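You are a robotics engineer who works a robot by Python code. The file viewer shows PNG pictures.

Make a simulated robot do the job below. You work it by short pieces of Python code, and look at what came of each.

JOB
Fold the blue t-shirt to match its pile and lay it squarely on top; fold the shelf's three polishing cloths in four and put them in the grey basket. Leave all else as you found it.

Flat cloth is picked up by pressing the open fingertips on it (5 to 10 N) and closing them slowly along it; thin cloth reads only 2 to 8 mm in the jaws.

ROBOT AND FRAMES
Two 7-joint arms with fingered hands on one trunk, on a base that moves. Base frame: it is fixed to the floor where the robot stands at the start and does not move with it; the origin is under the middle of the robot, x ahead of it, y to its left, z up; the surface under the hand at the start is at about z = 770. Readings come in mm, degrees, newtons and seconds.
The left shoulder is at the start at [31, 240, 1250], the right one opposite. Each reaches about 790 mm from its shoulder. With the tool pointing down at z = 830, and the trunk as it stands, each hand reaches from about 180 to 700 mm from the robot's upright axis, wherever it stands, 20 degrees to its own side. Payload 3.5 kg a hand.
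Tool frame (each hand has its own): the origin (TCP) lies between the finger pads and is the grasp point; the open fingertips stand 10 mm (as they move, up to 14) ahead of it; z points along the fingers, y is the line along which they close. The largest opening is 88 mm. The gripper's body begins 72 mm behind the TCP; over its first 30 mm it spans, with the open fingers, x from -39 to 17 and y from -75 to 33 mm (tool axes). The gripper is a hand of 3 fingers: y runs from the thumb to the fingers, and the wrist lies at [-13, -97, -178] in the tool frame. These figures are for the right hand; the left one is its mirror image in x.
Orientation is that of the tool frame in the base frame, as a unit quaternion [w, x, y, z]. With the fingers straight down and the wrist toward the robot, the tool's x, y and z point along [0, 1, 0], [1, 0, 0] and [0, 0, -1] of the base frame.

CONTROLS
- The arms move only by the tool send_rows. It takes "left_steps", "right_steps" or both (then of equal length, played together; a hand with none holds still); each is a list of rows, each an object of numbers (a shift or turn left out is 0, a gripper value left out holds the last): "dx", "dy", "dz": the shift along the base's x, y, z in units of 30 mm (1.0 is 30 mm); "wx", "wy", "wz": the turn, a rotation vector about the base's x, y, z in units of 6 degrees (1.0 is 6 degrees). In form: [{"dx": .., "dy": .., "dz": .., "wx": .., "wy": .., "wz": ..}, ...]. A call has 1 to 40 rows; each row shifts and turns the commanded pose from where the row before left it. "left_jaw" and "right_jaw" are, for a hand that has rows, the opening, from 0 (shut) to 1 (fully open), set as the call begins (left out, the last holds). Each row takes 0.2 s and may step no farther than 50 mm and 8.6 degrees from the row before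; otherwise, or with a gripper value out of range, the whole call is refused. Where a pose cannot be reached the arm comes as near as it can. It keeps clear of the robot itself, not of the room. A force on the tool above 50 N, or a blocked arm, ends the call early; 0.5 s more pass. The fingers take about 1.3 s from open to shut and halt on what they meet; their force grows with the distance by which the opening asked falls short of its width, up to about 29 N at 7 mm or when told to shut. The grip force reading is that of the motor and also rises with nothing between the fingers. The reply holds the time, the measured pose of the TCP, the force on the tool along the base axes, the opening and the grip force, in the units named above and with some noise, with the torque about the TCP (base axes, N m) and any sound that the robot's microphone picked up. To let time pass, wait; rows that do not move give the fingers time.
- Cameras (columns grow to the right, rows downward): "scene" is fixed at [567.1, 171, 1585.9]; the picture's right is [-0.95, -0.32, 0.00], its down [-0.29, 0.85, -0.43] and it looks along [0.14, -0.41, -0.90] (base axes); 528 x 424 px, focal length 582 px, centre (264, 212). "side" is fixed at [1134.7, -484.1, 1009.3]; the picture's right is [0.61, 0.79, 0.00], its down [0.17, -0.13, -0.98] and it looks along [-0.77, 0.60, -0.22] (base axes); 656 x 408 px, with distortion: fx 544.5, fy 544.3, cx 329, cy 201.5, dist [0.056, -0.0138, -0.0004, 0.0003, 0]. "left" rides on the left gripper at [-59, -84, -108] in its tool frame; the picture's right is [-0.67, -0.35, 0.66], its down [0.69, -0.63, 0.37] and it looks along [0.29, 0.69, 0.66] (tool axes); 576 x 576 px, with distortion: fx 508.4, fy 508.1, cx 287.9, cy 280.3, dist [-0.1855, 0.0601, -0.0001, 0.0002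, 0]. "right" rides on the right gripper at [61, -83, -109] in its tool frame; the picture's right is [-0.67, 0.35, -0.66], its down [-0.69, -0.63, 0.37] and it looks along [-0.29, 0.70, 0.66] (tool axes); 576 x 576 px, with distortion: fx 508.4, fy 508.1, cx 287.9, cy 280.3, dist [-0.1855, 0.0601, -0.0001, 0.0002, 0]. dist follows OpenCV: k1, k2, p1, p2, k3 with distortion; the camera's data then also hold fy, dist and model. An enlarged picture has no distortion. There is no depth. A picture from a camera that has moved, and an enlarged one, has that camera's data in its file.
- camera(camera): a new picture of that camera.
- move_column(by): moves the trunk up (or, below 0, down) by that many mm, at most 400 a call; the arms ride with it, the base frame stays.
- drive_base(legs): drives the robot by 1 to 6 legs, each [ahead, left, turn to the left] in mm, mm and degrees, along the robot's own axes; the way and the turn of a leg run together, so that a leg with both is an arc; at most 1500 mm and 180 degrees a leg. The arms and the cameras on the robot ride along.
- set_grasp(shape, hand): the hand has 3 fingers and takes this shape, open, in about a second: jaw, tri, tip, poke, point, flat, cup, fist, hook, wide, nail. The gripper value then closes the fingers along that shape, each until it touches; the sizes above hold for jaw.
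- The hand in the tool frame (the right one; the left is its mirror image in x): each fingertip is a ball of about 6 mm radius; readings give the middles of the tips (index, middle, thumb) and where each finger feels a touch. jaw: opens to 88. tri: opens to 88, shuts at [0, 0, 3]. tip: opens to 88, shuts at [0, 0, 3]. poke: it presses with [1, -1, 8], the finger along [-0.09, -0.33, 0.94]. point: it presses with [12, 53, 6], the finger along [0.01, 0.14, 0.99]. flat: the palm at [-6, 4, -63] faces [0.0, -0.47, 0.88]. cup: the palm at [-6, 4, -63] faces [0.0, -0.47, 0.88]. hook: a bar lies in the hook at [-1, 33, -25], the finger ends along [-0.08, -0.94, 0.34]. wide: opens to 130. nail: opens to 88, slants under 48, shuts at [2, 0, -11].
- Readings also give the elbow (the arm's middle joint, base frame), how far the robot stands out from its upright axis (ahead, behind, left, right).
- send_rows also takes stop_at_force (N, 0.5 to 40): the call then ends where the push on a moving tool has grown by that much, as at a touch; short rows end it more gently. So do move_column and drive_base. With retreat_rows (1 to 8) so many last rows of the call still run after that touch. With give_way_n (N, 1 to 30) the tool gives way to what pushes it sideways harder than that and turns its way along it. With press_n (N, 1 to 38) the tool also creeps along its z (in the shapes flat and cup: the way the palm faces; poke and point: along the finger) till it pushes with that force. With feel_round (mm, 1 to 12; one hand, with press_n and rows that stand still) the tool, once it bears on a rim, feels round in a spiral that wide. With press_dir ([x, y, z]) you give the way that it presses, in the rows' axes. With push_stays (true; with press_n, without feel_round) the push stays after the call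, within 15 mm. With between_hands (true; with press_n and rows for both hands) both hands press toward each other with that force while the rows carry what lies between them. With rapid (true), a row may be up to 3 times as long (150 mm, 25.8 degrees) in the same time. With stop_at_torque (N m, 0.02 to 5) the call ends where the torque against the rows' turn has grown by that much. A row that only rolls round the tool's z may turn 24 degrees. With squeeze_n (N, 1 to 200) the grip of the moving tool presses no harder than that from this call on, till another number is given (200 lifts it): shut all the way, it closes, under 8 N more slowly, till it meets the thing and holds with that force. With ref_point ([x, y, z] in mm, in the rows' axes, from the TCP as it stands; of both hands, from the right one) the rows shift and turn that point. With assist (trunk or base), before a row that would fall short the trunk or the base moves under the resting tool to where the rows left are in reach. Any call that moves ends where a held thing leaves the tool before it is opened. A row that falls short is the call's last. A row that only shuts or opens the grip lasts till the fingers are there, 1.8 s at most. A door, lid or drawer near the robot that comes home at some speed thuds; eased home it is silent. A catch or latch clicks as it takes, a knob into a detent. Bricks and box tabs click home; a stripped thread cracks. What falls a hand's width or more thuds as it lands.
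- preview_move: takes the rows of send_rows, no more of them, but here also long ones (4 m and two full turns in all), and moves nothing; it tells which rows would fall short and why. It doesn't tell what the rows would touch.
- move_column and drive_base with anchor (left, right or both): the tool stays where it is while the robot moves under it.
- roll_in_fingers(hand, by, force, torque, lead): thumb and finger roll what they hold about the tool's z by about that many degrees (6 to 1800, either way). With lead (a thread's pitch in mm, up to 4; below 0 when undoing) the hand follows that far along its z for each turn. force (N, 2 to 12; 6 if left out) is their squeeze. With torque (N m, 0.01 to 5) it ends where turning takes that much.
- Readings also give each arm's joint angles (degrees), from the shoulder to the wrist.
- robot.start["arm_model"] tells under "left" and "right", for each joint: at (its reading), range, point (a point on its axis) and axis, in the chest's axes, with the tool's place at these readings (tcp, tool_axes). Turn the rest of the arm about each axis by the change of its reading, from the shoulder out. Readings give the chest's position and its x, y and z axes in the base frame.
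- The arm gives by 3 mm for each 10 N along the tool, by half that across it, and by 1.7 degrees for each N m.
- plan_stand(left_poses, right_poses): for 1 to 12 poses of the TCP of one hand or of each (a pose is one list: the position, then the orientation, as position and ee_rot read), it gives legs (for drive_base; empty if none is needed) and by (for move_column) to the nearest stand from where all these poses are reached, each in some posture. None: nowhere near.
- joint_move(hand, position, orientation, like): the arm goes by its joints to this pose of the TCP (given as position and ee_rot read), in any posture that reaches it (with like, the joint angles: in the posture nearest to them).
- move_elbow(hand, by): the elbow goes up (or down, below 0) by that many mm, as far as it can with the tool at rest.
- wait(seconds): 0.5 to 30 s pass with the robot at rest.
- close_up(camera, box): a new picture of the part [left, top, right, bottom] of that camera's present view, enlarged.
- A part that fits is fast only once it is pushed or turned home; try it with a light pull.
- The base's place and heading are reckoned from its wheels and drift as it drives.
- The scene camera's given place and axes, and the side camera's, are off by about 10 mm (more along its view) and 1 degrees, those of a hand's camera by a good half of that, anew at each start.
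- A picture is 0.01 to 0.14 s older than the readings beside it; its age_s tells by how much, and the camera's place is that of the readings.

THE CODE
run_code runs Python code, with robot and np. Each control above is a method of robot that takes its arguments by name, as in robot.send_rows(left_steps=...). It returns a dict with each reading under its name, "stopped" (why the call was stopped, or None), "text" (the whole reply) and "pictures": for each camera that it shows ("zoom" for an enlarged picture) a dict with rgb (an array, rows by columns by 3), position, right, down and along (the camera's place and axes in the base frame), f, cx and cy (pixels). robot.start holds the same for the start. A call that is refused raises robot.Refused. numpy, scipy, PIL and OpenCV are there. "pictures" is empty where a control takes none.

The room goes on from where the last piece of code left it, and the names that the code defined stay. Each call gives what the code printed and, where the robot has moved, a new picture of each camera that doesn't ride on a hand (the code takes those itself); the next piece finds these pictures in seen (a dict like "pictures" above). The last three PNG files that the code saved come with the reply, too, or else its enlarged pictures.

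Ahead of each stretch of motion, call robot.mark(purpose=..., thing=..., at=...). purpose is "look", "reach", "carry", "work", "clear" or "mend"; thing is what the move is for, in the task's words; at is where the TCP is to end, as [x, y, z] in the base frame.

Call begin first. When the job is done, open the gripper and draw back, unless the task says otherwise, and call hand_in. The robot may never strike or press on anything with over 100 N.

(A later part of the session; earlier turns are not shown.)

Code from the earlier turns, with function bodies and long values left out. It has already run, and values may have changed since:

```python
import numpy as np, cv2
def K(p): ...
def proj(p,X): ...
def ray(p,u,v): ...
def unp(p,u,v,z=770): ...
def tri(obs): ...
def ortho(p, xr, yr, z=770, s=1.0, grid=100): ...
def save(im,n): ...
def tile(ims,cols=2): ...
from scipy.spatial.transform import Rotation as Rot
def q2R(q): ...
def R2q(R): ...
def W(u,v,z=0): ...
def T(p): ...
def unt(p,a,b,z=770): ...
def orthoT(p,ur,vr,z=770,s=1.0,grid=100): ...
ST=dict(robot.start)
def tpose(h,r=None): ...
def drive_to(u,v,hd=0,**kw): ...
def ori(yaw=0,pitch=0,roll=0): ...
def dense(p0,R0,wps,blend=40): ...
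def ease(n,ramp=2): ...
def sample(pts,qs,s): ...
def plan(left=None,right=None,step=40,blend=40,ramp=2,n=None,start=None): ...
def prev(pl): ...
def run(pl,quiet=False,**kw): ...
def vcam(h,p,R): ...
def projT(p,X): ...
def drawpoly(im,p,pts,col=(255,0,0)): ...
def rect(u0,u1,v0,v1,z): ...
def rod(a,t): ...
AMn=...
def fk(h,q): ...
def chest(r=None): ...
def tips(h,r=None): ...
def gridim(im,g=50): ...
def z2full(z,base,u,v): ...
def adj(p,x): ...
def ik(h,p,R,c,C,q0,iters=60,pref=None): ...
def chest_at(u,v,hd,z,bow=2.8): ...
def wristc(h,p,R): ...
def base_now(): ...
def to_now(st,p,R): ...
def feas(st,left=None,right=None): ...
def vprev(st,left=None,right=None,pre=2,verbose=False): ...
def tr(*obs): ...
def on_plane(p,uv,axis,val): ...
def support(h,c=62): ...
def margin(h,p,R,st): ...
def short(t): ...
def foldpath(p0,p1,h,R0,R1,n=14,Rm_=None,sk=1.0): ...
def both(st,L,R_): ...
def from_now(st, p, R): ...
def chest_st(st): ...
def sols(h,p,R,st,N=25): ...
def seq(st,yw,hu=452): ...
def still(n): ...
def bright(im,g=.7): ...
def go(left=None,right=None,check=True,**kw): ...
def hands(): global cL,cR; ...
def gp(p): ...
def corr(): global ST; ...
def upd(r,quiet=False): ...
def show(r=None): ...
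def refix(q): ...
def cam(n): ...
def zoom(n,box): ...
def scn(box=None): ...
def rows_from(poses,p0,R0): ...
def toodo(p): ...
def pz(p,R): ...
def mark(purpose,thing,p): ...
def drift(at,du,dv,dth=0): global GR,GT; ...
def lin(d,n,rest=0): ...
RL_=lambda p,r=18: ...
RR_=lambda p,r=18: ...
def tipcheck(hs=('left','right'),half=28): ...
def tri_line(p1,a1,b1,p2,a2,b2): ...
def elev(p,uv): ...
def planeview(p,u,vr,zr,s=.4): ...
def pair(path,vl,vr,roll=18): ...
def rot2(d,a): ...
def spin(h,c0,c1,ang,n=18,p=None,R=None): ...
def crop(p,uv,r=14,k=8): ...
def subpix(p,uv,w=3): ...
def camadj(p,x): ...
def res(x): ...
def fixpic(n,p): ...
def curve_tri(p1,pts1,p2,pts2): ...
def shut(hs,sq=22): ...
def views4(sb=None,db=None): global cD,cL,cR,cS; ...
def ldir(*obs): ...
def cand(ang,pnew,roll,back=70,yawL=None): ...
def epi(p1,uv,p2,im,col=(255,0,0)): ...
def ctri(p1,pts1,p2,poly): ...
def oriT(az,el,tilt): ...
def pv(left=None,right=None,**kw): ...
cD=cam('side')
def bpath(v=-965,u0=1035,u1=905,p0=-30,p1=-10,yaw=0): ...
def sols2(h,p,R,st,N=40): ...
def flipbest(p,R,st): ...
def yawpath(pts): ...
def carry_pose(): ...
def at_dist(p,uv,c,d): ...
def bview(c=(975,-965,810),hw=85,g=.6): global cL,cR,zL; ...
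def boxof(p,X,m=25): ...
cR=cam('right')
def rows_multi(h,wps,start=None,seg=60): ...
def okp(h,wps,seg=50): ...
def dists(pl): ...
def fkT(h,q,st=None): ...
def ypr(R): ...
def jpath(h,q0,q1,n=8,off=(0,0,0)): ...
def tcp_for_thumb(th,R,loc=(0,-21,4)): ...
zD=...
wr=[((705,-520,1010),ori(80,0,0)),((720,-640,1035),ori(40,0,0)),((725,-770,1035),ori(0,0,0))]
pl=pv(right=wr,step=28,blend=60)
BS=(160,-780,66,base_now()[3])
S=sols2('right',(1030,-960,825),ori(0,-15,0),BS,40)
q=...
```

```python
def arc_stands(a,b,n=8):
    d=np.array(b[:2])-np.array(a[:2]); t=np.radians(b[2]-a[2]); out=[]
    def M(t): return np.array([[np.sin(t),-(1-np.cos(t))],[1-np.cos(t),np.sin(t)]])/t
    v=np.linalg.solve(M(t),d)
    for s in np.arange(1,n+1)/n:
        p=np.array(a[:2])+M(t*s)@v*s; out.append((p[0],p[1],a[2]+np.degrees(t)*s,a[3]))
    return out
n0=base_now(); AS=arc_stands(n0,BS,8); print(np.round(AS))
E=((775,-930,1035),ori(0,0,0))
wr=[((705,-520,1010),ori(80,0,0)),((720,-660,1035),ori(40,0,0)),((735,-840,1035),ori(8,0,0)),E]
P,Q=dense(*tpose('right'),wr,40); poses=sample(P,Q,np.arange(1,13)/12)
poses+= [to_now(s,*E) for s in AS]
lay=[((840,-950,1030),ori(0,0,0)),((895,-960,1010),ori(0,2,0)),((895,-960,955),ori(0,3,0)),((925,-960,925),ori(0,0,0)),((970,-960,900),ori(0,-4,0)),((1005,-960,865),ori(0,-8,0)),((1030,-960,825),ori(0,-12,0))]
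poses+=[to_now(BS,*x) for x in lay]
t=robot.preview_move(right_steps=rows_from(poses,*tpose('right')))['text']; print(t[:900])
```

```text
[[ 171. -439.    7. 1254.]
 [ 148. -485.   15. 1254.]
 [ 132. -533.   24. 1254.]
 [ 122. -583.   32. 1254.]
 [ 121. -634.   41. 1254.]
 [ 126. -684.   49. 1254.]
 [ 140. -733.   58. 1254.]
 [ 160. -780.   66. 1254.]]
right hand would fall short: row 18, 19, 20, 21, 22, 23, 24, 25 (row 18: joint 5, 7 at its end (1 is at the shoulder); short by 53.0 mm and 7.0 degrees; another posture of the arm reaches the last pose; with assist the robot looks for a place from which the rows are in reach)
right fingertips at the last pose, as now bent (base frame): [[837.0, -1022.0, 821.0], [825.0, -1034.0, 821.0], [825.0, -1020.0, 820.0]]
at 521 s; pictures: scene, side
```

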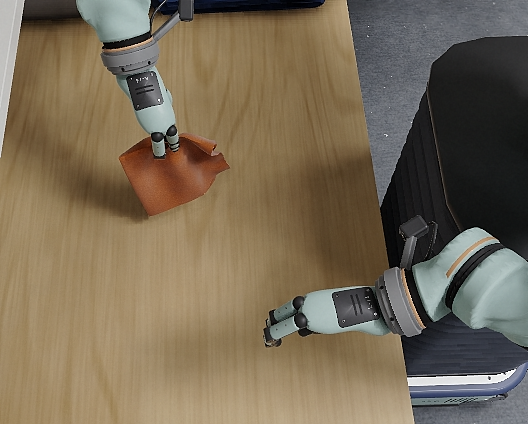

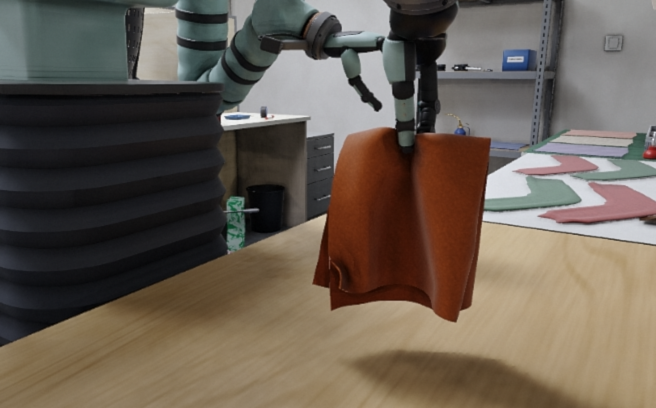

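```python
m=AMn['right']; q=np.array(ST['right_joint angles'])
t,Rt,pts,ax=fk('right',q)
print('a7 in tool',(Rt.T@ax[6]).round(3)); print('pts in tool',((pts-t)@Rt).round())
print('len',np.linalg.norm(pts[3]-pts[1]),np.linalg.norm(pts[5]-pts[3]))
for q6 in (-40,0,40):
    qq=q.copy(); qq[5]=q6; _,_,p2,a2=fk('right',qq); print(q6,np.degrees(np.arccos(a2[4]@a2[6])).round(1))
c_,C_=chest_st(base_now()); print((c_+pts@C_.T).round())
```

```text
a7 in tool [-0.     0.602  0.799]
pts in tool [[ 497.  -19. -293.]
 [ 493.  -84. -308.]
 [ 417. -134. -299.]
 [ 228. -225. -269.]
 [ 140. -200. -240.]
 [ -13.  -97. -178.]
 [ -13.  -64. -134.]]
len 302.5034184300048 287.41837248359104
-40 34.5
0 0.0
40 34.5
[[ 217. -572. 1254.]
 [ 235. -635. 1269.]
 [ 319. -667. 1260.]
 [ 524. -715. 1229.]
 [ 605. -671. 1200.]
 [ 730. -536. 1137.]
 [ 723. -504. 1093.]]
at 521 s; pictures: none, as the robot has not moved
```

```python
import itertools,time
def full_test(wr,pre=[],stz=0,n=14):
    s0=(n0[0],n0[1],n0[2],n0[3]+stz)
    p0,R0=tpose('right')
    P,Q=dense(p0,R0,wr,20); poses=[to_now(s0,p0,R0)] if stz else []
    poses+=[to_now(s0,*x) for x in sample(P,Q,np.arange(1,n+1)/n)]
    Ee=wr[-1]
    poses+=[to_now((s[0],s[1],s[2],s[3]+stz),*Ee) for s in AS[1::2]]
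    poses+=[to_now(BS,*x) for x in lay]
    t=robot.preview_move(right_steps=rows_from(poses,p0,R0))['text']; return t.split('\n')[0][:170]
for stz,pit in [(0,-12),(60,-8),(125,0),(125,-6)]:
    for (pp,yw) in [((700,-540,950),45),((640,-560,950),45),((700,-640,950),30),((620,-480,950),60)]:
        wr=[(pp,ori(yw+25,pit,0)),((pp[0]+10,pp[1]-60,pp[2]),ori(yw-25,pit,0)),((730,-780,1000),ori(0,0,0)),((740,-850,1035),ori(0,0,0)),E]
        print(stz,pit,pp,yw,full_test(wr,stz=stz))
```

```text
0 -12 (700, -540, 950) 45 right hand would fall short: row 23 (row 23: joint 7 at its end (1 is at the shoulder); short by 48.0 mm and 4.0 degrees; another posture of the arm reaches the last pose
0 -12 (640, -560, 950) 45 right hand would fall short: row 23 (row 23: joint 7 at its end (1 is at the shoulder); short by 46.0 mm and 4.0 degrees; another posture of the arm reaches the last pose
0 -12 (700, -640, 950) 30 right hand would fall short: row 23 (row 23: joint 7 at its end (1 is at the shoulder); short by 48.0 mm and 4.0 degrees; another posture of the arm reaches the last pose
0 -12 (620, -480, 950) 60 right hand would fall short: row 23 (row 23: joint 7 at its end (1 is at the shoulder); short by 47.0 mm and 4.0 degrees; another posture of the arm reaches the last pose
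60 -8 (700, -540, 950) 45 right hand would fall short: row 24 (row 24: joint 7 at its end (1 is at the shoulder); short by 47.0 mm and 4.0 degrees; another posture of the arm reaches the last pose
60 -8 (640, -560, 950) 45 right hand would fall short: row 24 (row 24: joint 7 at its end (1 is at the shoulder); short by 46.0 mm and 4.0 degrees; another posture of the arm reaches the last pose
60 -8 (700, -640, 950) 30 right hand would fall short: row 24 (row 24: joint 7 at its end (1 is at the shoulder); short by 47.0 mm and 4.0 degrees; another posture of the arm reaches the last pose
60 -8 (620, -480, 950) 60 right hand would fall short: row 24 (row 24: joint 7 at its end (1 is at the shoulder); short by 46.0 mm and 4.0 degrees; another posture of the arm reaches the last pose
125 0 (700, -540, 950) 45 every row is in reach
125 0 (640, -560, 950) 45 every row is in reach
125 0 (700, -640, 950) 30 every row is in reach
125 0 (620, -480, 950) 60 every row is in reach
125 -6 (700, -540, 950) 45 every row is in reach
125 -6 (640, -560, 950) 45 every row is in reach
125 -6 (700, -640, 950) 30 every row is in reach
125 -6 (620, -480, 950) 60 every row is in reach
at 521 s; pictures: scene, side
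```

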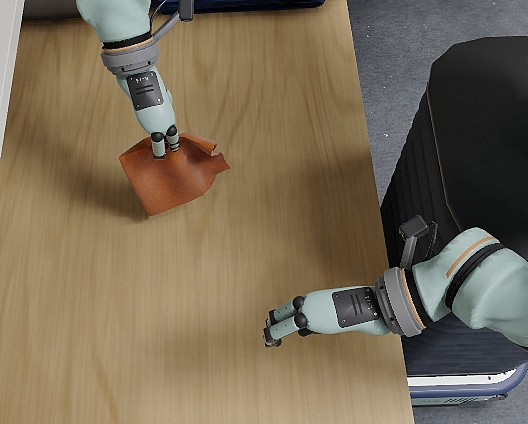

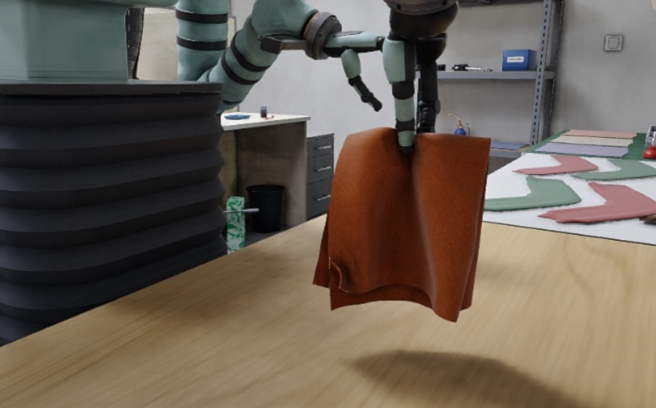

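```python
for pit in (0,-4,-7,-10):
    for (pp,yw) in [((700,-540,945),45),((720,-620,945),30)]:
        wr=[(pp,ori(yw+25,pit,0)),((pp[0]+10,pp[1]-60,pp[2]),ori(yw-25,pit,0)),((730,-780,1000),ori(0,0,0)),((740,-850,1035),ori(0,0,0)),E]
        print(pit,pp,yw,full_test(wr,n=20))
lay0=list(lay)
wr=[((700,-540,945),ori(70,-10,0)),((710,-600,945),ori(20,-10,0)),((730,-780,1000),ori(0,0,0)),((740,-850,1035),ori(0,0,0)),E]
for yw in (0,6,12,-8):
    for dp in (0,-4):
        lay=[(p,Rot.from_euler('z',yw,degrees=True)*Rot.from_euler('y',dp,degrees=True)*R) for p,R in lay0]
        print(yw,dp,full_test(wr,n=20))
lay=lay0
```

```text
0 (700, -540, 945) 45 right hand would fall short: row 29 (row 29: joint 7 at its end (1 is at the shoulder); short by 48.0 mm and 4.0 degrees; another posture of the arm reaches the last pose
0 (720, -620, 945) 30 right hand would fall short: row 29 (row 29: joint 7 at its end (1 is at the shoulder); short by 48.0 mm and 4.0 degrees; another posture of the arm reaches the last pose
-4 (700, -540, 945) 45 right hand would fall short: row 29 (row 29: joint 7 at its end (1 is at the shoulder); short by 46.0 mm and 4.0 degrees; another posture of the arm reaches the last pose
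-4 (720, -620, 945) 30 right hand would fall short: row 29 (row 29: joint 7 at its end (1 is at the shoulder); short by 48.0 mm and 4.0 degrees; another posture of the arm reaches the last pose
-7 (700, -540, 945) 45 right hand would fall short: row 29 (row 29: joint 7 at its end (1 is at the shoulder); short by 48.0 mm and 4.0 degrees; another posture of the arm reaches the last pose
-7 (720, -620, 945) 30 right hand would fall short: row 29 (row 29: joint 7 at its end (1 is at the shoulder); short by 48.0 mm and 4.0 degrees; another posture of the arm reaches the last pose
-10 (700, -540, 945) 45 right hand would fall short: row 29 (row 29: joint 7 at its end (1 is at the shoulder); short by 48.0 mm and 4.0 degrees; another posture of the arm reaches the last pose
-10 (720, -620, 945) 30 right hand would fall short: row 29 (row 29: joint 7 at its end (1 is at the shoulder); short by 48.0 mm and 4.0 degrees; another posture of the arm reaches the last pose
0 0 right hand would fall short: row 29 (row 29: joint 7 at its end (1 is at the shoulder); short by 48.0 mm and 4.0 degrees; another posture of the arm reaches the last pose
0 -4 right hand would fall short: row 29, 30, 31 (row 29: joint 3, 7 at its end (1 is at the shoulder); short by 50.0 mm and 4.0 degrees; another posture of the arm reaches th
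6 0 right hand would fall short: row 28, 29, 30, 31 (row 28: joint 3 at its end (1 is at the shoulder); short by 18.0 mm and 1.0 degrees; the last pose is in reach with the t
6 -4 right hand would fall short: row 28, 29, 30, 31 (row 28: joint 3, 7 at its end (1 is at the shoulder); short by 13.0 mm and 1.0 degrees; another posture of the arm reache
12 0 right hand would fall short: row 31 (row 31: the arm is stretched; short by 12.0 mm and 1.0 degrees; the last pose is in reach with the trunk moved by -150.0 mm; with ass
12 -4 right hand would fall short: row 28, 29, 30, 31 (row 28: joint 3 at its end (1 is at the shoulder); short by 35.0 mm and 2.0 degrees; the last pose is in reach with the t
-8 0 every row is in reach
-8 -4 every row is in reach
at 521 s; pictures: scene, side
```

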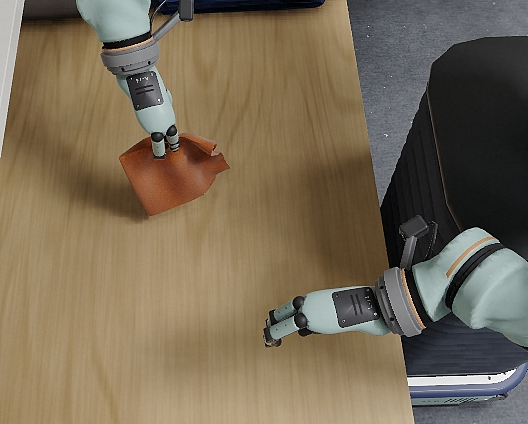

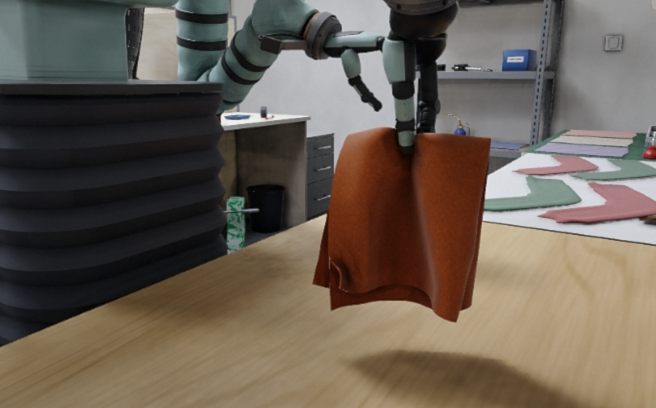

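```python
show()
lay=[(p,Rot.from_euler('z',-8,degrees=True)*R) for p,R in lay0]
E=((775,-930,1035),ori(-4,0,0))
wr=[((700,-540,948),ori(70,-3,0)),((710,-600,950),ori(20,-3,0)),((725,-730,1012),ori(4,0,0)),((738,-850,1035),ori(0,0,0)),E]
print(full_test(wr,n=24))
pl=pv(right=wr,step=30,blend=40)
if pl and abs(tpose('right')[0][1]+445)<10:
    mark('carry','orange polishing cloth',E[0]); run(pl); print(ST['right_fingertips']); views4()
```

```text
t 519.9 stopped: None
  left p [ 561.  -188.9  978.5] ypr [  8.3 -28.   -0.1] F [-0.8 -2.5 -2.8] w 26.2 gf 0.1 elb [ 148. -109.  967.] q [-18, 11, -19, 144, 135, 74, -172]
  right p [ 697.5 -445.5  957. ] ypr [ 1.026e+02 -1.000e-01  4.000e-01] F [-3.4  1.  -0.5] w 0.0 gf 17.9 elb [ 525. -716. 1228.] q [81, 34, -88, 67, -68, 64, 89]
  base [ 201. -398.] -1.8 chest [ 185. -399. 1254.] trav [-330.0, 125.0]
  >> stops so far: 1
every row is in reach
30 rows: every row is in reach
t 528.2 stopped: None
  left p [ 560.9 -190.   978.7] ypr [  8.3 -28.   -0.1] F [ 1.2 -0.9 -0.5] w 26.2 gf 0.1 elb [ 148. -109.  966.] q [-18, 11, -19, 144, 135, 74, -172]
  right p [ 775.6 -930.1 1034.8] ypr [-4.   0.2 -0.1] F [-0.9  0.4  0. ] w 0.0 gf 18.1 elb [ 412. -877. 1312.] q [86, 75, -109, 61, 130, -36, 4]
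  base [ 201. -398.] -1.8 chest [ 184. -400. 1254.] trav [-330.0, 125.0]
  >> stops so far: 1
[[6.1, 3.1, 3.3], [-11.9, 0.1, 3.2], [-1.2, -7.2, 3.1]]
at 528 s; pictures: scene, side, h.png
```

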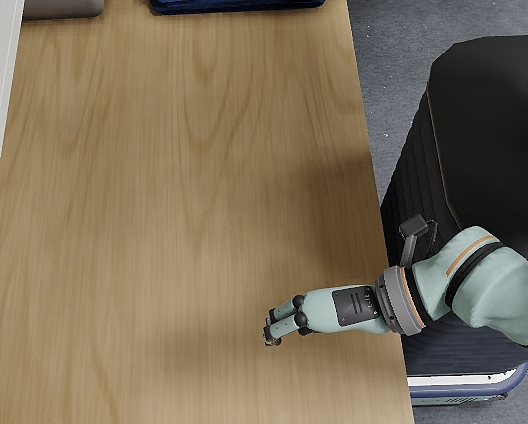

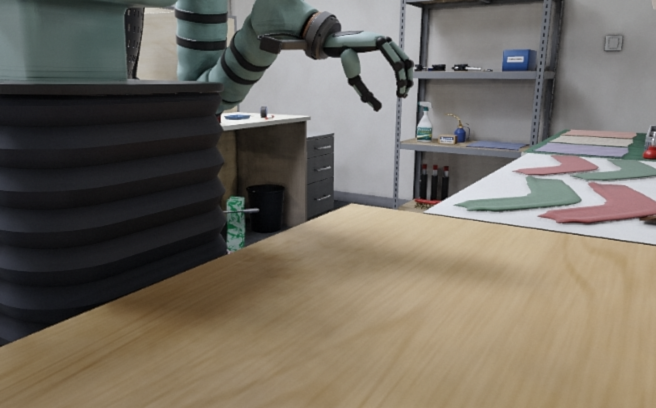

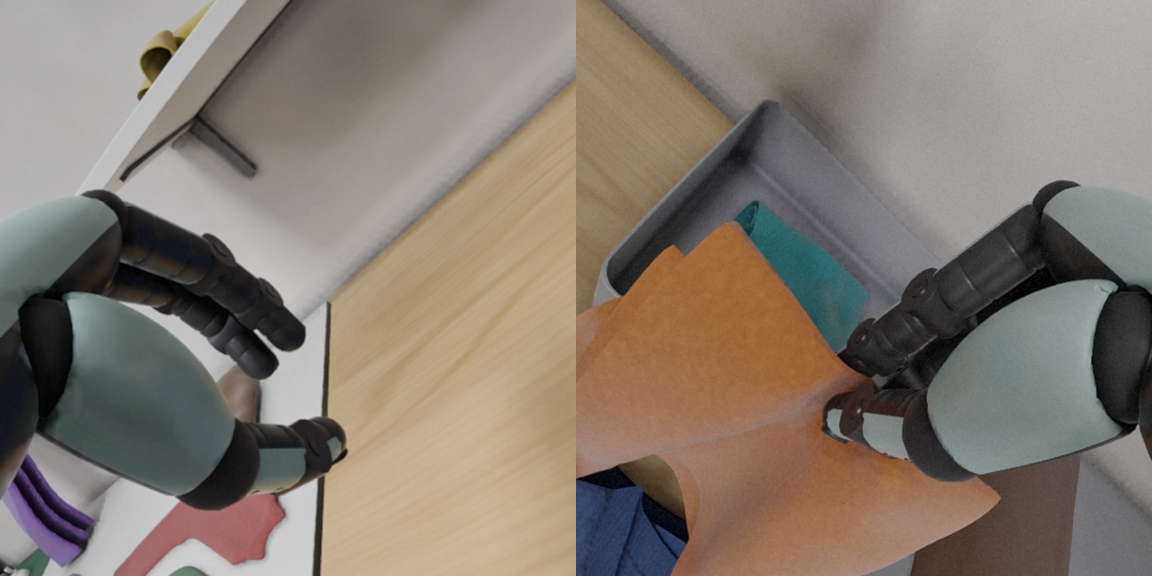

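```python
refB=cR
print('basket far-left rim corner',on_plane(refB,(770-576,100),2,840).round(),'near-left',on_plane(refB,(606-576,268),2,840).round(),'teal far-left',on_plane(refB,(755-576,202),2,790).round(),'teal far-right',on_plane(refB,(870-576,293),2,785).round())
n0=base_now(); AS=arc_stands(n0,BS,8); Ee=tpose('right')
poses=[to_now(s,*Ee) for s in AS]+[to_now(BS,*x) for x in lay]
t=robot.preview_move(right_steps=rows_from(poses,*Ee))['text']; print(t[:300])
if 'every row' in t:
    mark('carry','orange polishing cloth',Ee[0]); r=drive_to(160,-780,66,anchor='right'); print(ST['right_fingertips']); views4()
```

```text
basket far-left rim corner [1096. -849.  840.] near-left [ 860. -848.  840.] teal far-left [1034. -902.  790.] teal far-right [ 1053. -1054.   785.]
every row is in reach
right fingertips at the last pose, as now bent (base frame): [[838.0, -1024.0, 822.0], [822.0, -1032.0, 821.0], [825.0, -1020.0, 820.0]]
t 538.5 stopped: None
  left p [  91.2 -367.6  979.3] ypr [ 77.8 -28.1  -0. ] F [-0.4 -0.9  0.4] w 26.2 gf 0.0 elb [-128. -725.  967.] q [-18, 12, -19, 144, 135, 74, -172]
  right p [ 783.7 -906.7 1035.7] ypr [-2.2  0.3  0.1] F [ 0.6 -1.1  1.3] w 0.0 gf 18.4 elb [  542. -1035.  1433.] q [52, 147, -108, 129, 48, -35, 116]
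  base [ 163. -777.] 67.9 chest [ 157. -795. 1254.] trav [-330.0, 125.0]
  >> stops so far: 1 | cut short: leg 1
[[6.1, 3.1, 3.3], [-11.9, 0.1, 3.2], [-1.2, -7.1, 2.7]]
at 539 s; pictures: scene, side, h.png
```

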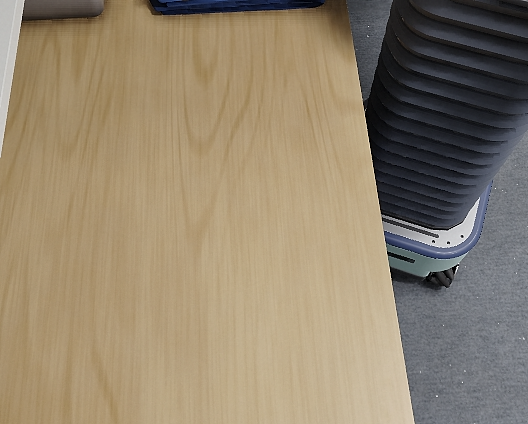

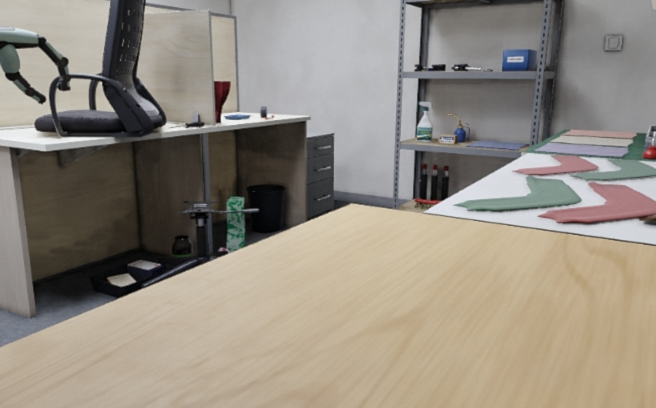

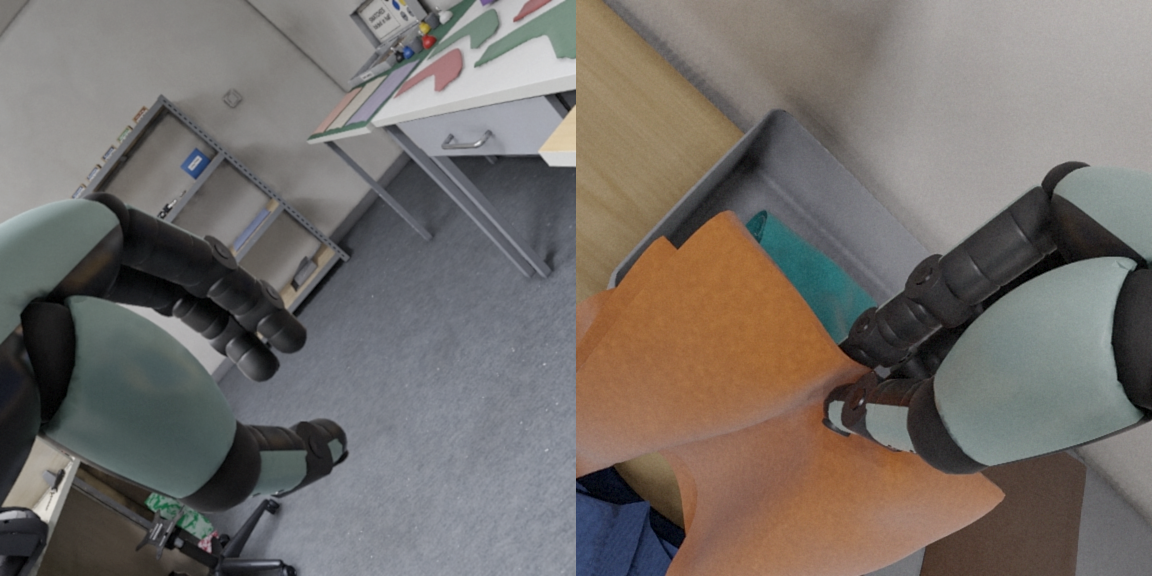

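```python
print(ST['text'][-700:])
cR=cam('right')
save(tile([gridim(bright(refB['rgb'],.7)),gridim(bright(cR['rgb'],.7))]),'a.png')
print('far-left rim corner',on_plane(cR,(780-576,111),2,840).round(),'teal far-left',on_plane(cR,(765-576,210),2,790).round(),'near-left',on_plane(cR,(610-576,282),2,840).round())
for yw in (-8,-4,0):
    L=[(p,Rot.from_euler('z',yw,degrees=True)*R) for p,R in lay0]
    print(yw,okp('right',L,seg=15))
```

```text
0]
right_position: [1061.0, -518.0, 1035.7]
right_ee_rot: [-0.002, 0.556, 0.831, -0.002]
right_wrist_force: [1.0, -0.8, 1.3]
right_torque: [0.04, 0.25, 0.17]
right_grip_width: 0.0
right_finger_force: 18.4
right_shape: jaw
right_fingertips: [[6.1, 3.1, 3.3], [-11.9, 0.1, 3.2], [-1.2, -7.1, 2.7]]
right_joint angles: [52.3, 146.8, -107.8, 129.3, 48.3, -35.1, 115.5]
right_elbow: [894.0, -735.0, 1433.0]
trunk travel left (down, up): [-330.0, 125.0]
robot x, y, heading: [442.2, -658.5, 92.5]
stands out: [390.0, 250.0, 350.0, 660.0]
chest position: [444.6, -677.4, 1254.5]
chest axes: [[-0.0429, 0.9982, -0.0425], [-0.9991, -0.0429, 0.0012], [-0.0006, 0.0425, 0.9991]]
stops so far: 1
cut short: leg 1
far-left rim corner [1094. -831.  840.] teal far-left [1038. -884.  790.] near-left [ 858. -832.  840.]
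-8 (True, 'every row is in reach')
-4 (False, 'right hand would fall short: row 17 (row 17: joint 3, 7 at its end (1 is at the shoulder); short by 11.0 mm and 1.0 degrees; another posture of the arm reaches the last pose; with assist the robot looks for a place from which the rows are in reach)')
0 (False, 'right hand would fall short: row 16, 17, 18, 19, 20, 21, 22, 23, 24, 25, 26 (row 16: joint 3, 7 at its end (1 is at the shoulder); short by 7.0 mm and 0.0 degrees; another posture of the arm reaches the last pose; with assist the robot looks for a place from which the rows are in reach)')
at 539 s; pictures: scene, side, a.png
```

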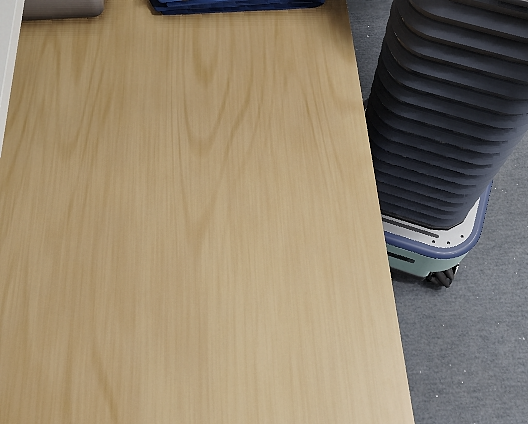

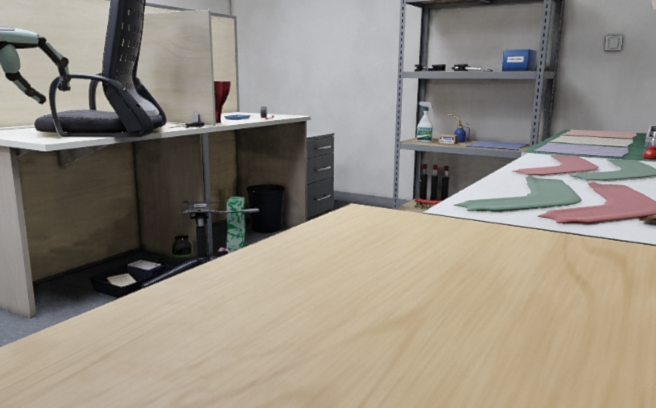

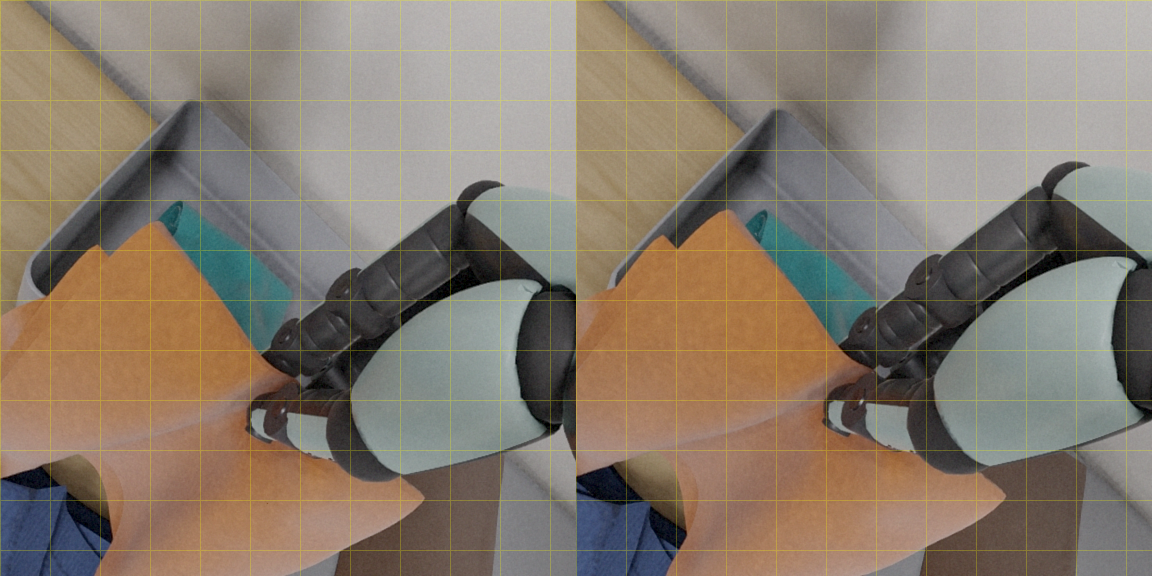

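```python
drift((975,-850),1,-17)
print(base_now(),tpose('right')[0])
mark('carry','orange polishing cloth',tpose('right')[0])
r=upd(robot.move_elbow(hand='right',by=-260))
def laypath(u0,v,z0,yaw=0,r=138):
    d=np.array([np.cos(np.radians(yaw)),np.sin(np.radians(yaw))])
    pts=[(-2,r+36,3),(0,r+13,3),(35,133,1),(80,110,-3),(113,78,-7),(136,38,-11)]
    return [((u0+s*d[0],v+s*d[1],z0+h),ori(yaw,pt,0)) for s,h,pt in pts]
for yw in (0,4,-4):
    L=[((850,-962,1030),ori(yw,1,0)),((888,-972,1010),ori(yw,3,0))]+laypath(893,-972,786,yw)
    print(yw,okp('right',L,seg=15))
```

```text
(np.float64(163.58044295931973), np.float64(-793.8780456102261), np.float64(67.89999999999999), np.float64(1254.5000000000002)) [ 784.70319855 -923.72492654 1035.7       ]
t 539.6 stopped: None
  left p [  92.5 -384.4  979. ] ypr [ 77.8 -28.1  -0. ] F [ 0.1 -2.2 -0.4] w 26.2 gf 0.0 elb [-127. -742.  967.] q [-18, 11, -19, 144, 135, 74, -172]
  right p [ 784.8 -923.7 1035.4] ypr [-2.2  0.3  0.1] F [ 1.4 -0.9  1.8] w 0.0 gf 17.4 elb [  543. -1051.  1433.] q [52, 147, -108, 129, 48, -35, 115]
  base [ 163. -794.] 67.8 chest [ 158. -812. 1254.] trav [-330.0, 125.0]
  >> right hand out of reach, approached as far as the arm can: row 1 | stops so far: 1
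0 (False, 'right hand would fall short: row 16, 17, 18, 19, 20, 21, 22, 23, 24 (row 16: joint 3, 7 at its end (1 is at the shoulder); short by 5.0 mm and 0.0 degrees; another posture of the arm reaches the last pose; with assist the robot looks for a place from which the rows are in reach)')
4 (False, 'right hand would fall short: row 16, 17, 18, 19, 20, 21, 22, 23, 24, 25, 26 (row 16: joint 3, 7 at its end (1 is at the shoulder); short by 15.0 mm and 1.0 degrees; another posture of the arm reaches the last pose; with assist the robot looks for a place from which the rows are in reach)')
-4 (True, 'every row is in reach')
at 540 s; pictures: scene, side
```

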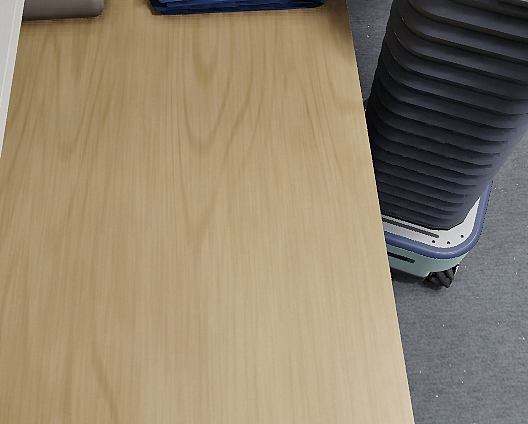

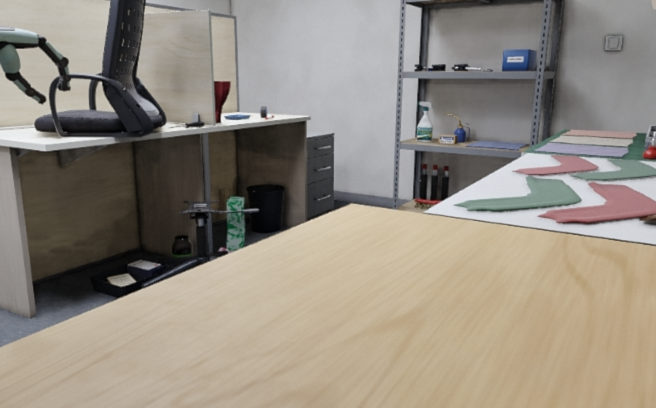

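```python
yw=-5
L=[((860,-958,1032),ori(yw,1,0)),((902,-970,1015),ori(yw,3,0)),((896,-970,960),ori(yw,3,0))]
pl=pv(right=L,step=20,blend=25)
print(okp('right',L+laypath(894,-970,786,yw)[1:],seg=12))
if pl:
    mark('carry','orange polishing cloth',(1029,-982,824)); run(pl); print(ST['right_fingertips']); cR=cam('right'); save(gridim(bright(cR['rgb'],.7)),'h.png')
    print(okp('right',laypath(894,-970,786,yw)[1:],seg=12))
```

```text
12 rows: every row is in reach
(True, 'every row is in reach')
t 542.5 stopped: None
  left p [  92.5 -384.2  979.1] ypr [ 77.8 -28.1  -0. ] F [ 1.1 -0.5 -1.4] w 26.2 gf 0.0 elb [-127. -742.  967.] q [-18, 12, -19, 144, 135, 74, -172]
  right p [ 895.6 -969.2  960. ] ypr [-4.8  2.7 -0.1] F [ 0.5 -1.6  0. ] w 0.0 gf 17.7 elb [ 636. -997. 1375.] q [50, 123, -119, 95, 48, -13, 112]
  base [ 164. -794.] 67.8 chest [ 159. -812. 1254.] trav [-330.0, 125.0]
  >> stops so far: 1
[[6.1, 3.1, 3.3], [-11.9, 0.1, 3.2], [-1.2, -7.1, 2.7]]
(True, 'every row is in reach')
at 543 s; pictures: scene, side, h.png
```

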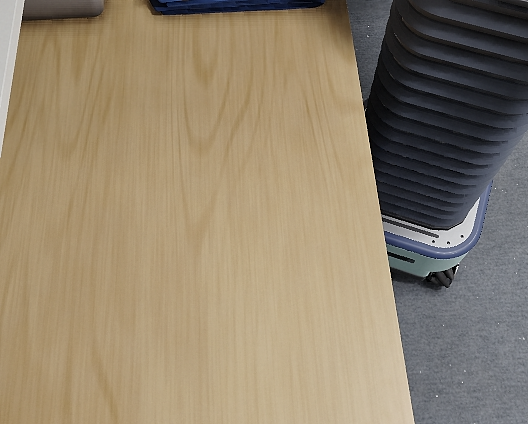

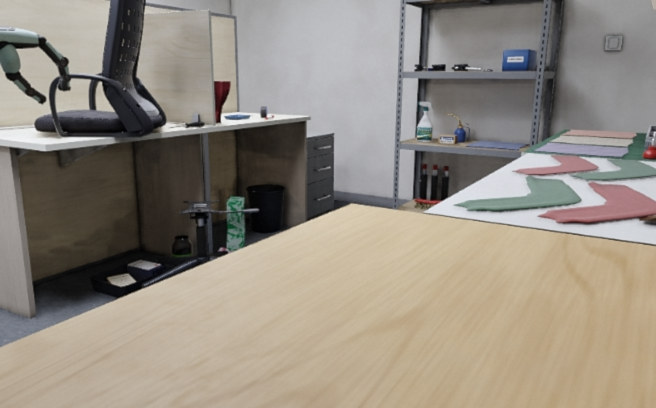

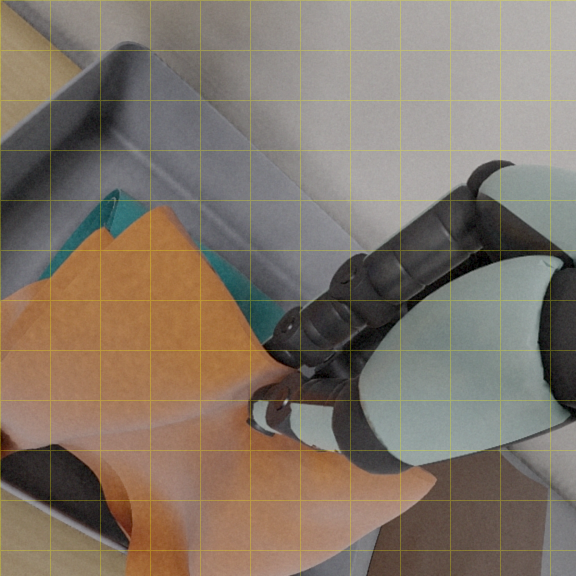

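```python
print('cam',T(cR['position']).round())
for uv in [(0,480),(128,548)]: print('rim',uv,on_plane(cR,uv,2,840).round())
print('far corner',on_plane(cR,(130,42),2,840).round())
for uv in [(55,443),(100,470),(131,525),(127,575),(0,450)]:
    print(uv,[on_plane(cR,uv,2,z).round() for z in (815,830,845)])
for uv in [(437,481),(380,530),(290,575)]: print(uv,[on_plane(cR,uv,1,v).round() for v in (-1030,-1040)])
z1=zoom('right',[0,376,200,576]); save(gridim(bright(z1['rgb'],.6)),'a.png')
zs=scn([0,0,130,104]); save(bright(zs['rgb'],.7),'b.png')
```

```text
cam [ 830. -907. 1064.]
rim (0, 480) [ 853. -938.  840.]
rim (128, 548) [ 855. -999.  840.]
far corner [1094. -844.  840.]
(55, 443) [array([ 882., -953.,  815.]), array([ 879., -950.,  830.]), array([ 876., -947.,  845.])]
(100, 470) [array([ 883., -978.,  815.]), array([ 880., -974.,  830.]), array([ 876., -970.,  845.])]
(131, 525) [array([  868., -1005.,   815.]), array([  866., -1000.,   830.]), array([ 863., -994.,  845.])]
(127, 575) [array([  847., -1015.,   815.]), array([  846., -1009.,   830.]), array([  845., -1002.,   845.])]
(0, 450) [array([ 866., -934.,  815.]), array([ 864., -932.,  830.]), array([ 862., -931.,  845.])]
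(437, 481) [array([  897., -1030.,   966.]), array([  902., -1040.,   958.])]
(380, 530) [array([  881., -1030.,   947.]), array([  885., -1040.,   938.])]
(290, 575) [array([  863., -1030.,   911.]), array([  866., -1040.,   899.])]
at 543 s; pictures: a.png, b.png
```

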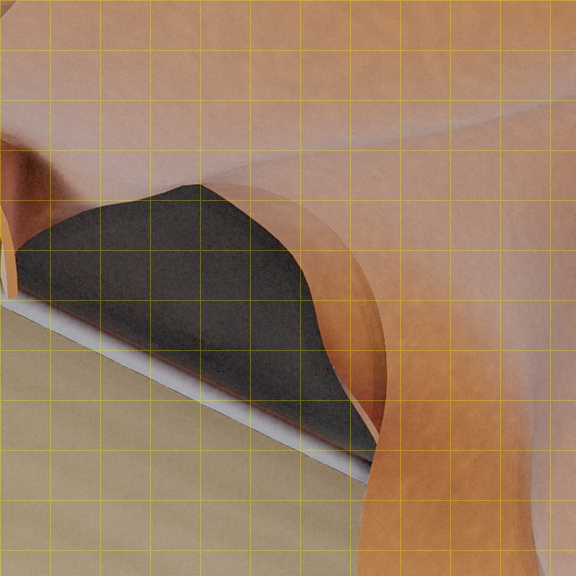

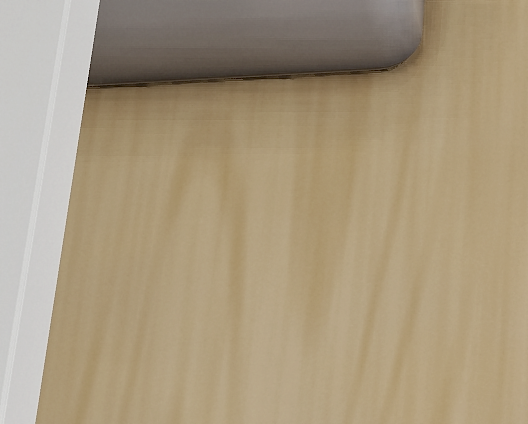

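```python
L=[((912,-971,982),ori(yw,2,0)),((940,-973,982),ori(yw,0,0)),((935,-973,962),ori(yw,0,0))]
pl=pv(right=L,step=14,blend=12)
print(okp('right',L+[((905,-971,955),ori(yw,2,0))]+laypath(900,-970,786,yw)[1:],seg=12))
if pl:
    mark('mend','orange polishing cloth',L[-1][0]); run(pl); cR=cam('right'); save(gridim(bright(cR['rgb'],.7)),'h.png')
```

```text
8 rows: every row is in reach
(True, 'every row is in reach')
t 545.4 stopped: None
  left p [  92.5 -384.1  979.1] ypr [ 77.8 -28.1  -0. ] F [ 1.7  0.6 -0.8] w 26.2 gf 0.2 elb [-127. -742.  967.] q [-18, 12, -19, 144, 135, 74, -172]
  right p [ 935.4 -973.7  962.3] ypr [-5.1  0.4  0.1] F [ 1.7 -0.7  1.4] w 0.0 gf 17.6 elb [ 651. -981. 1362.] q [44, 118, -114, 85, 53, -8, 109]
  base [ 163. -794.] 67.8 chest [ 159. -812. 1254.] trav [-330.0, 125.0]
  >> stops so far: 1
at 545 s; pictures: scene, side, h.png
```

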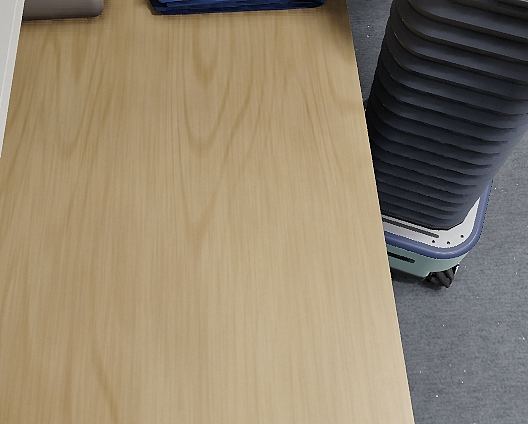

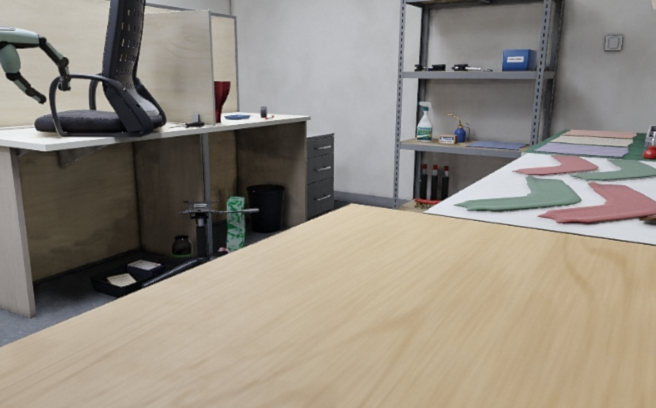

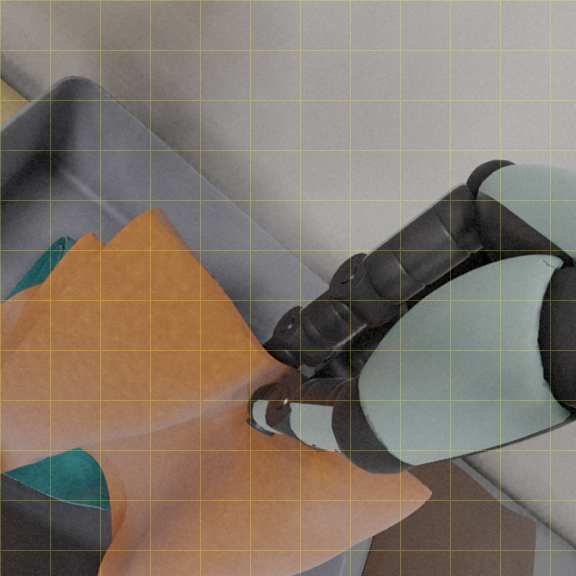

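```python
print('teal near edge',on_plane(cR,(50,497),2,782).round(),on_plane(cR,(105,510),2,782).round())
L=[((902,-971,958),ori(yw,2,0))]+laypath(895,-970,786,yw)[1:]
pl=pv(right=L,step=14,blend=10)
if pl:
    mark('carry','orange polishing cloth',L[-1][0]); run(pl); print(ST['right_fingertips']); cR=cam('right'); save(gridim(bright(cR['rgb'],.7)),'h.png')
```

```text
teal near edge [ 912. -976.  782.] [  920. -1006.   782.]
20 rows: every row is in reach
t 551.3 stopped: None
  left p [  92.5 -384.1  979.1] ypr [ 77.8 -28.1  -0. ] F [ 1.3 -1.9 -1.5] w 26.2 gf 0.1 elb [-129. -741.  967.] q [-18, 12, -19, 144, 135, 74, -172]
  right p [1030.6 -980.8  823.1] ypr [ -5.1 -11.2  -0.4] F [ 0.3 -0.8 -0.2] w 0.0 gf 18.1 elb [ 667. -941. 1146.] q [8, 74, -75, 26, 1, 2, 150]
  base [ 163. -794.] 67.8 chest [ 159. -812. 1255.] trav [-330.0, 125.0]
  >> stops so far: 1
[[6.1, 3.1, 3.3], [-11.9, 0.1, 3.2], [-1.2, -7.1, 2.7]]
at 551 s; pictures: scene, side, h.png
```

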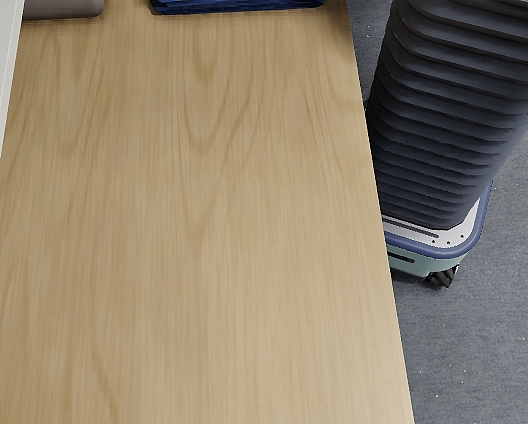

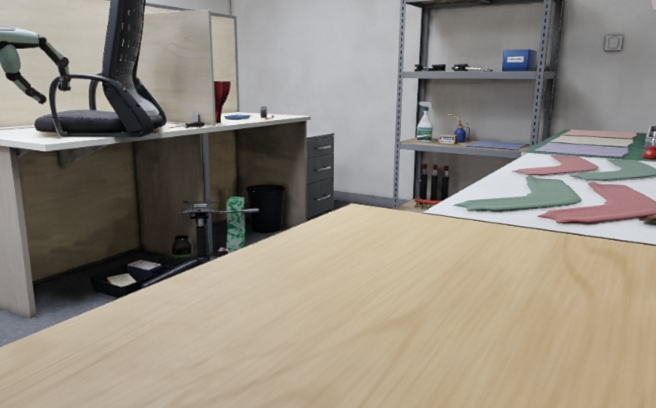

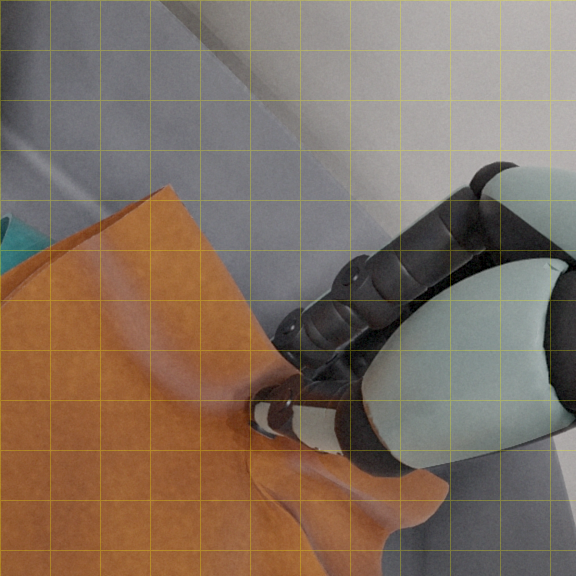

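```python
mark('clear','orange polishing cloth',(835,-985,955))
upd(robot.send_rows(right_steps=still(1),right_jaw=.32)); print(ST['right_fingertips'],tips('right').round())
cR=cam('right'); save(gridim(bright(cR['rgb'],.7)),'h.png')
```

```text
t 552.6 stopped: None
  left p [  92.6 -384.   979.1] ypr [ 77.8 -28.1  -0. ] F [ 3.1 -1.7 -2.3] w 26.2 gf 0.0 elb [-129. -741.  967.] q [-18, 12, -19, 144, 135, 74, -172]
  right p [1030.8 -980.6  823.1] ypr [ -5.1 -11.3  -0.3] F [ 0.9 -1.2 -0.1] w 30.0 gf 0.1 elb [ 667. -940. 1146.] q [8, 74, -75, 26, 2, 2, 150]
  base [ 164. -794.] 67.8 chest [ 159. -812. 1255.] trav [-330.0, 125.0]
  >> stops so far: 1
[[4.6, 19.9, 3.4], [-9.1, 20.3, 3.4], [-1.1, -20.5, 1.8]] [[1051. -978.  824.]
 [1050. -992.  824.]
 [1011. -980.  817.]]
at 553 s; pictures: scene, side, h.png
```

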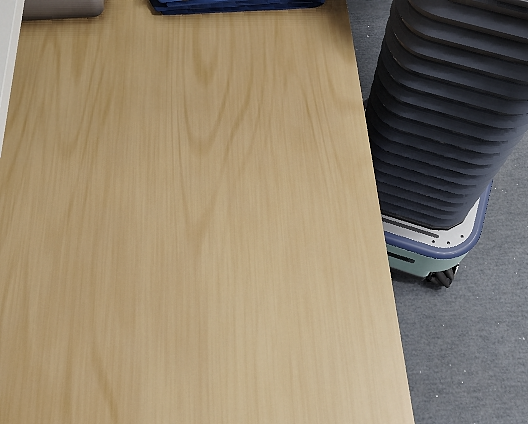

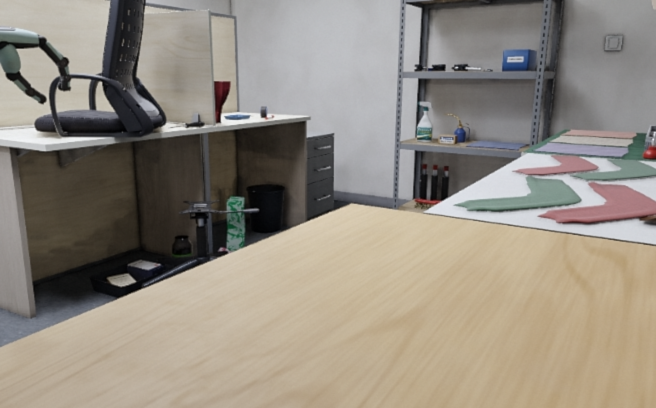

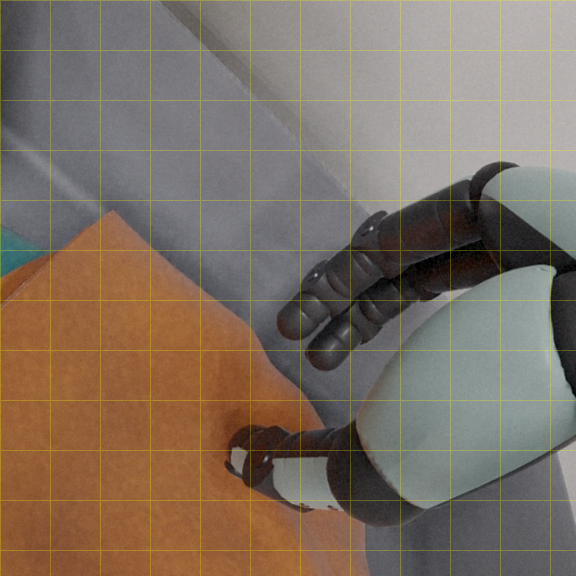

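```python
L=[((1015,-980,885),ori(-5,-8,0)),((930,-982,945),ori(-5,6,0)),((835,-985,960),ori(-3,21,0))]
pl=pv(right=L,step=32,blend=30)
if pl:
    run(pl); cR=cam('right'); bx=boxof(cR,[(870,-880,780),(1070,-880,780),(870,-1080,780),(1070,-1080,780)],10); print(bx)
    zB=zoom('right',bx); save(tile([gridim(bright(cR['rgb'],.7)),gridim(bright(zB['rgb'],.7))]),'h.png')
```

```text
11 rows: every row is in reach
t 556.6 stopped: None
  left p [  92.4 -384.3  979.1] ypr [ 77.8 -28.1  -0. ] F [-0.1 -1.1 -1.9] w 26.2 gf 0.0 elb [-128. -741.  967.] q [-18, 12, -19, 144, 135, 74, -172]
  right p [ 834.7 -985.6  961. ] ypr [-3.2 21.1  0.3] F [ 1.4 -2.4  1.6] w 28.4 gf 0.0 elb [ 633. -986. 1393.] q [30, 124, -106, 94, 155, -18, 11]
  base [ 164. -794.] 67.8 chest [ 158. -812. 1255.] trav [-330.0, 125.0]
  >> stops so far: 1
[np.float64(19.32572962480964), np.float64(5.246797358707511), np.float64(430.2058985809158), np.float64(416.12696631481367)]
at 557 s; pictures: scene, side, h.png
```

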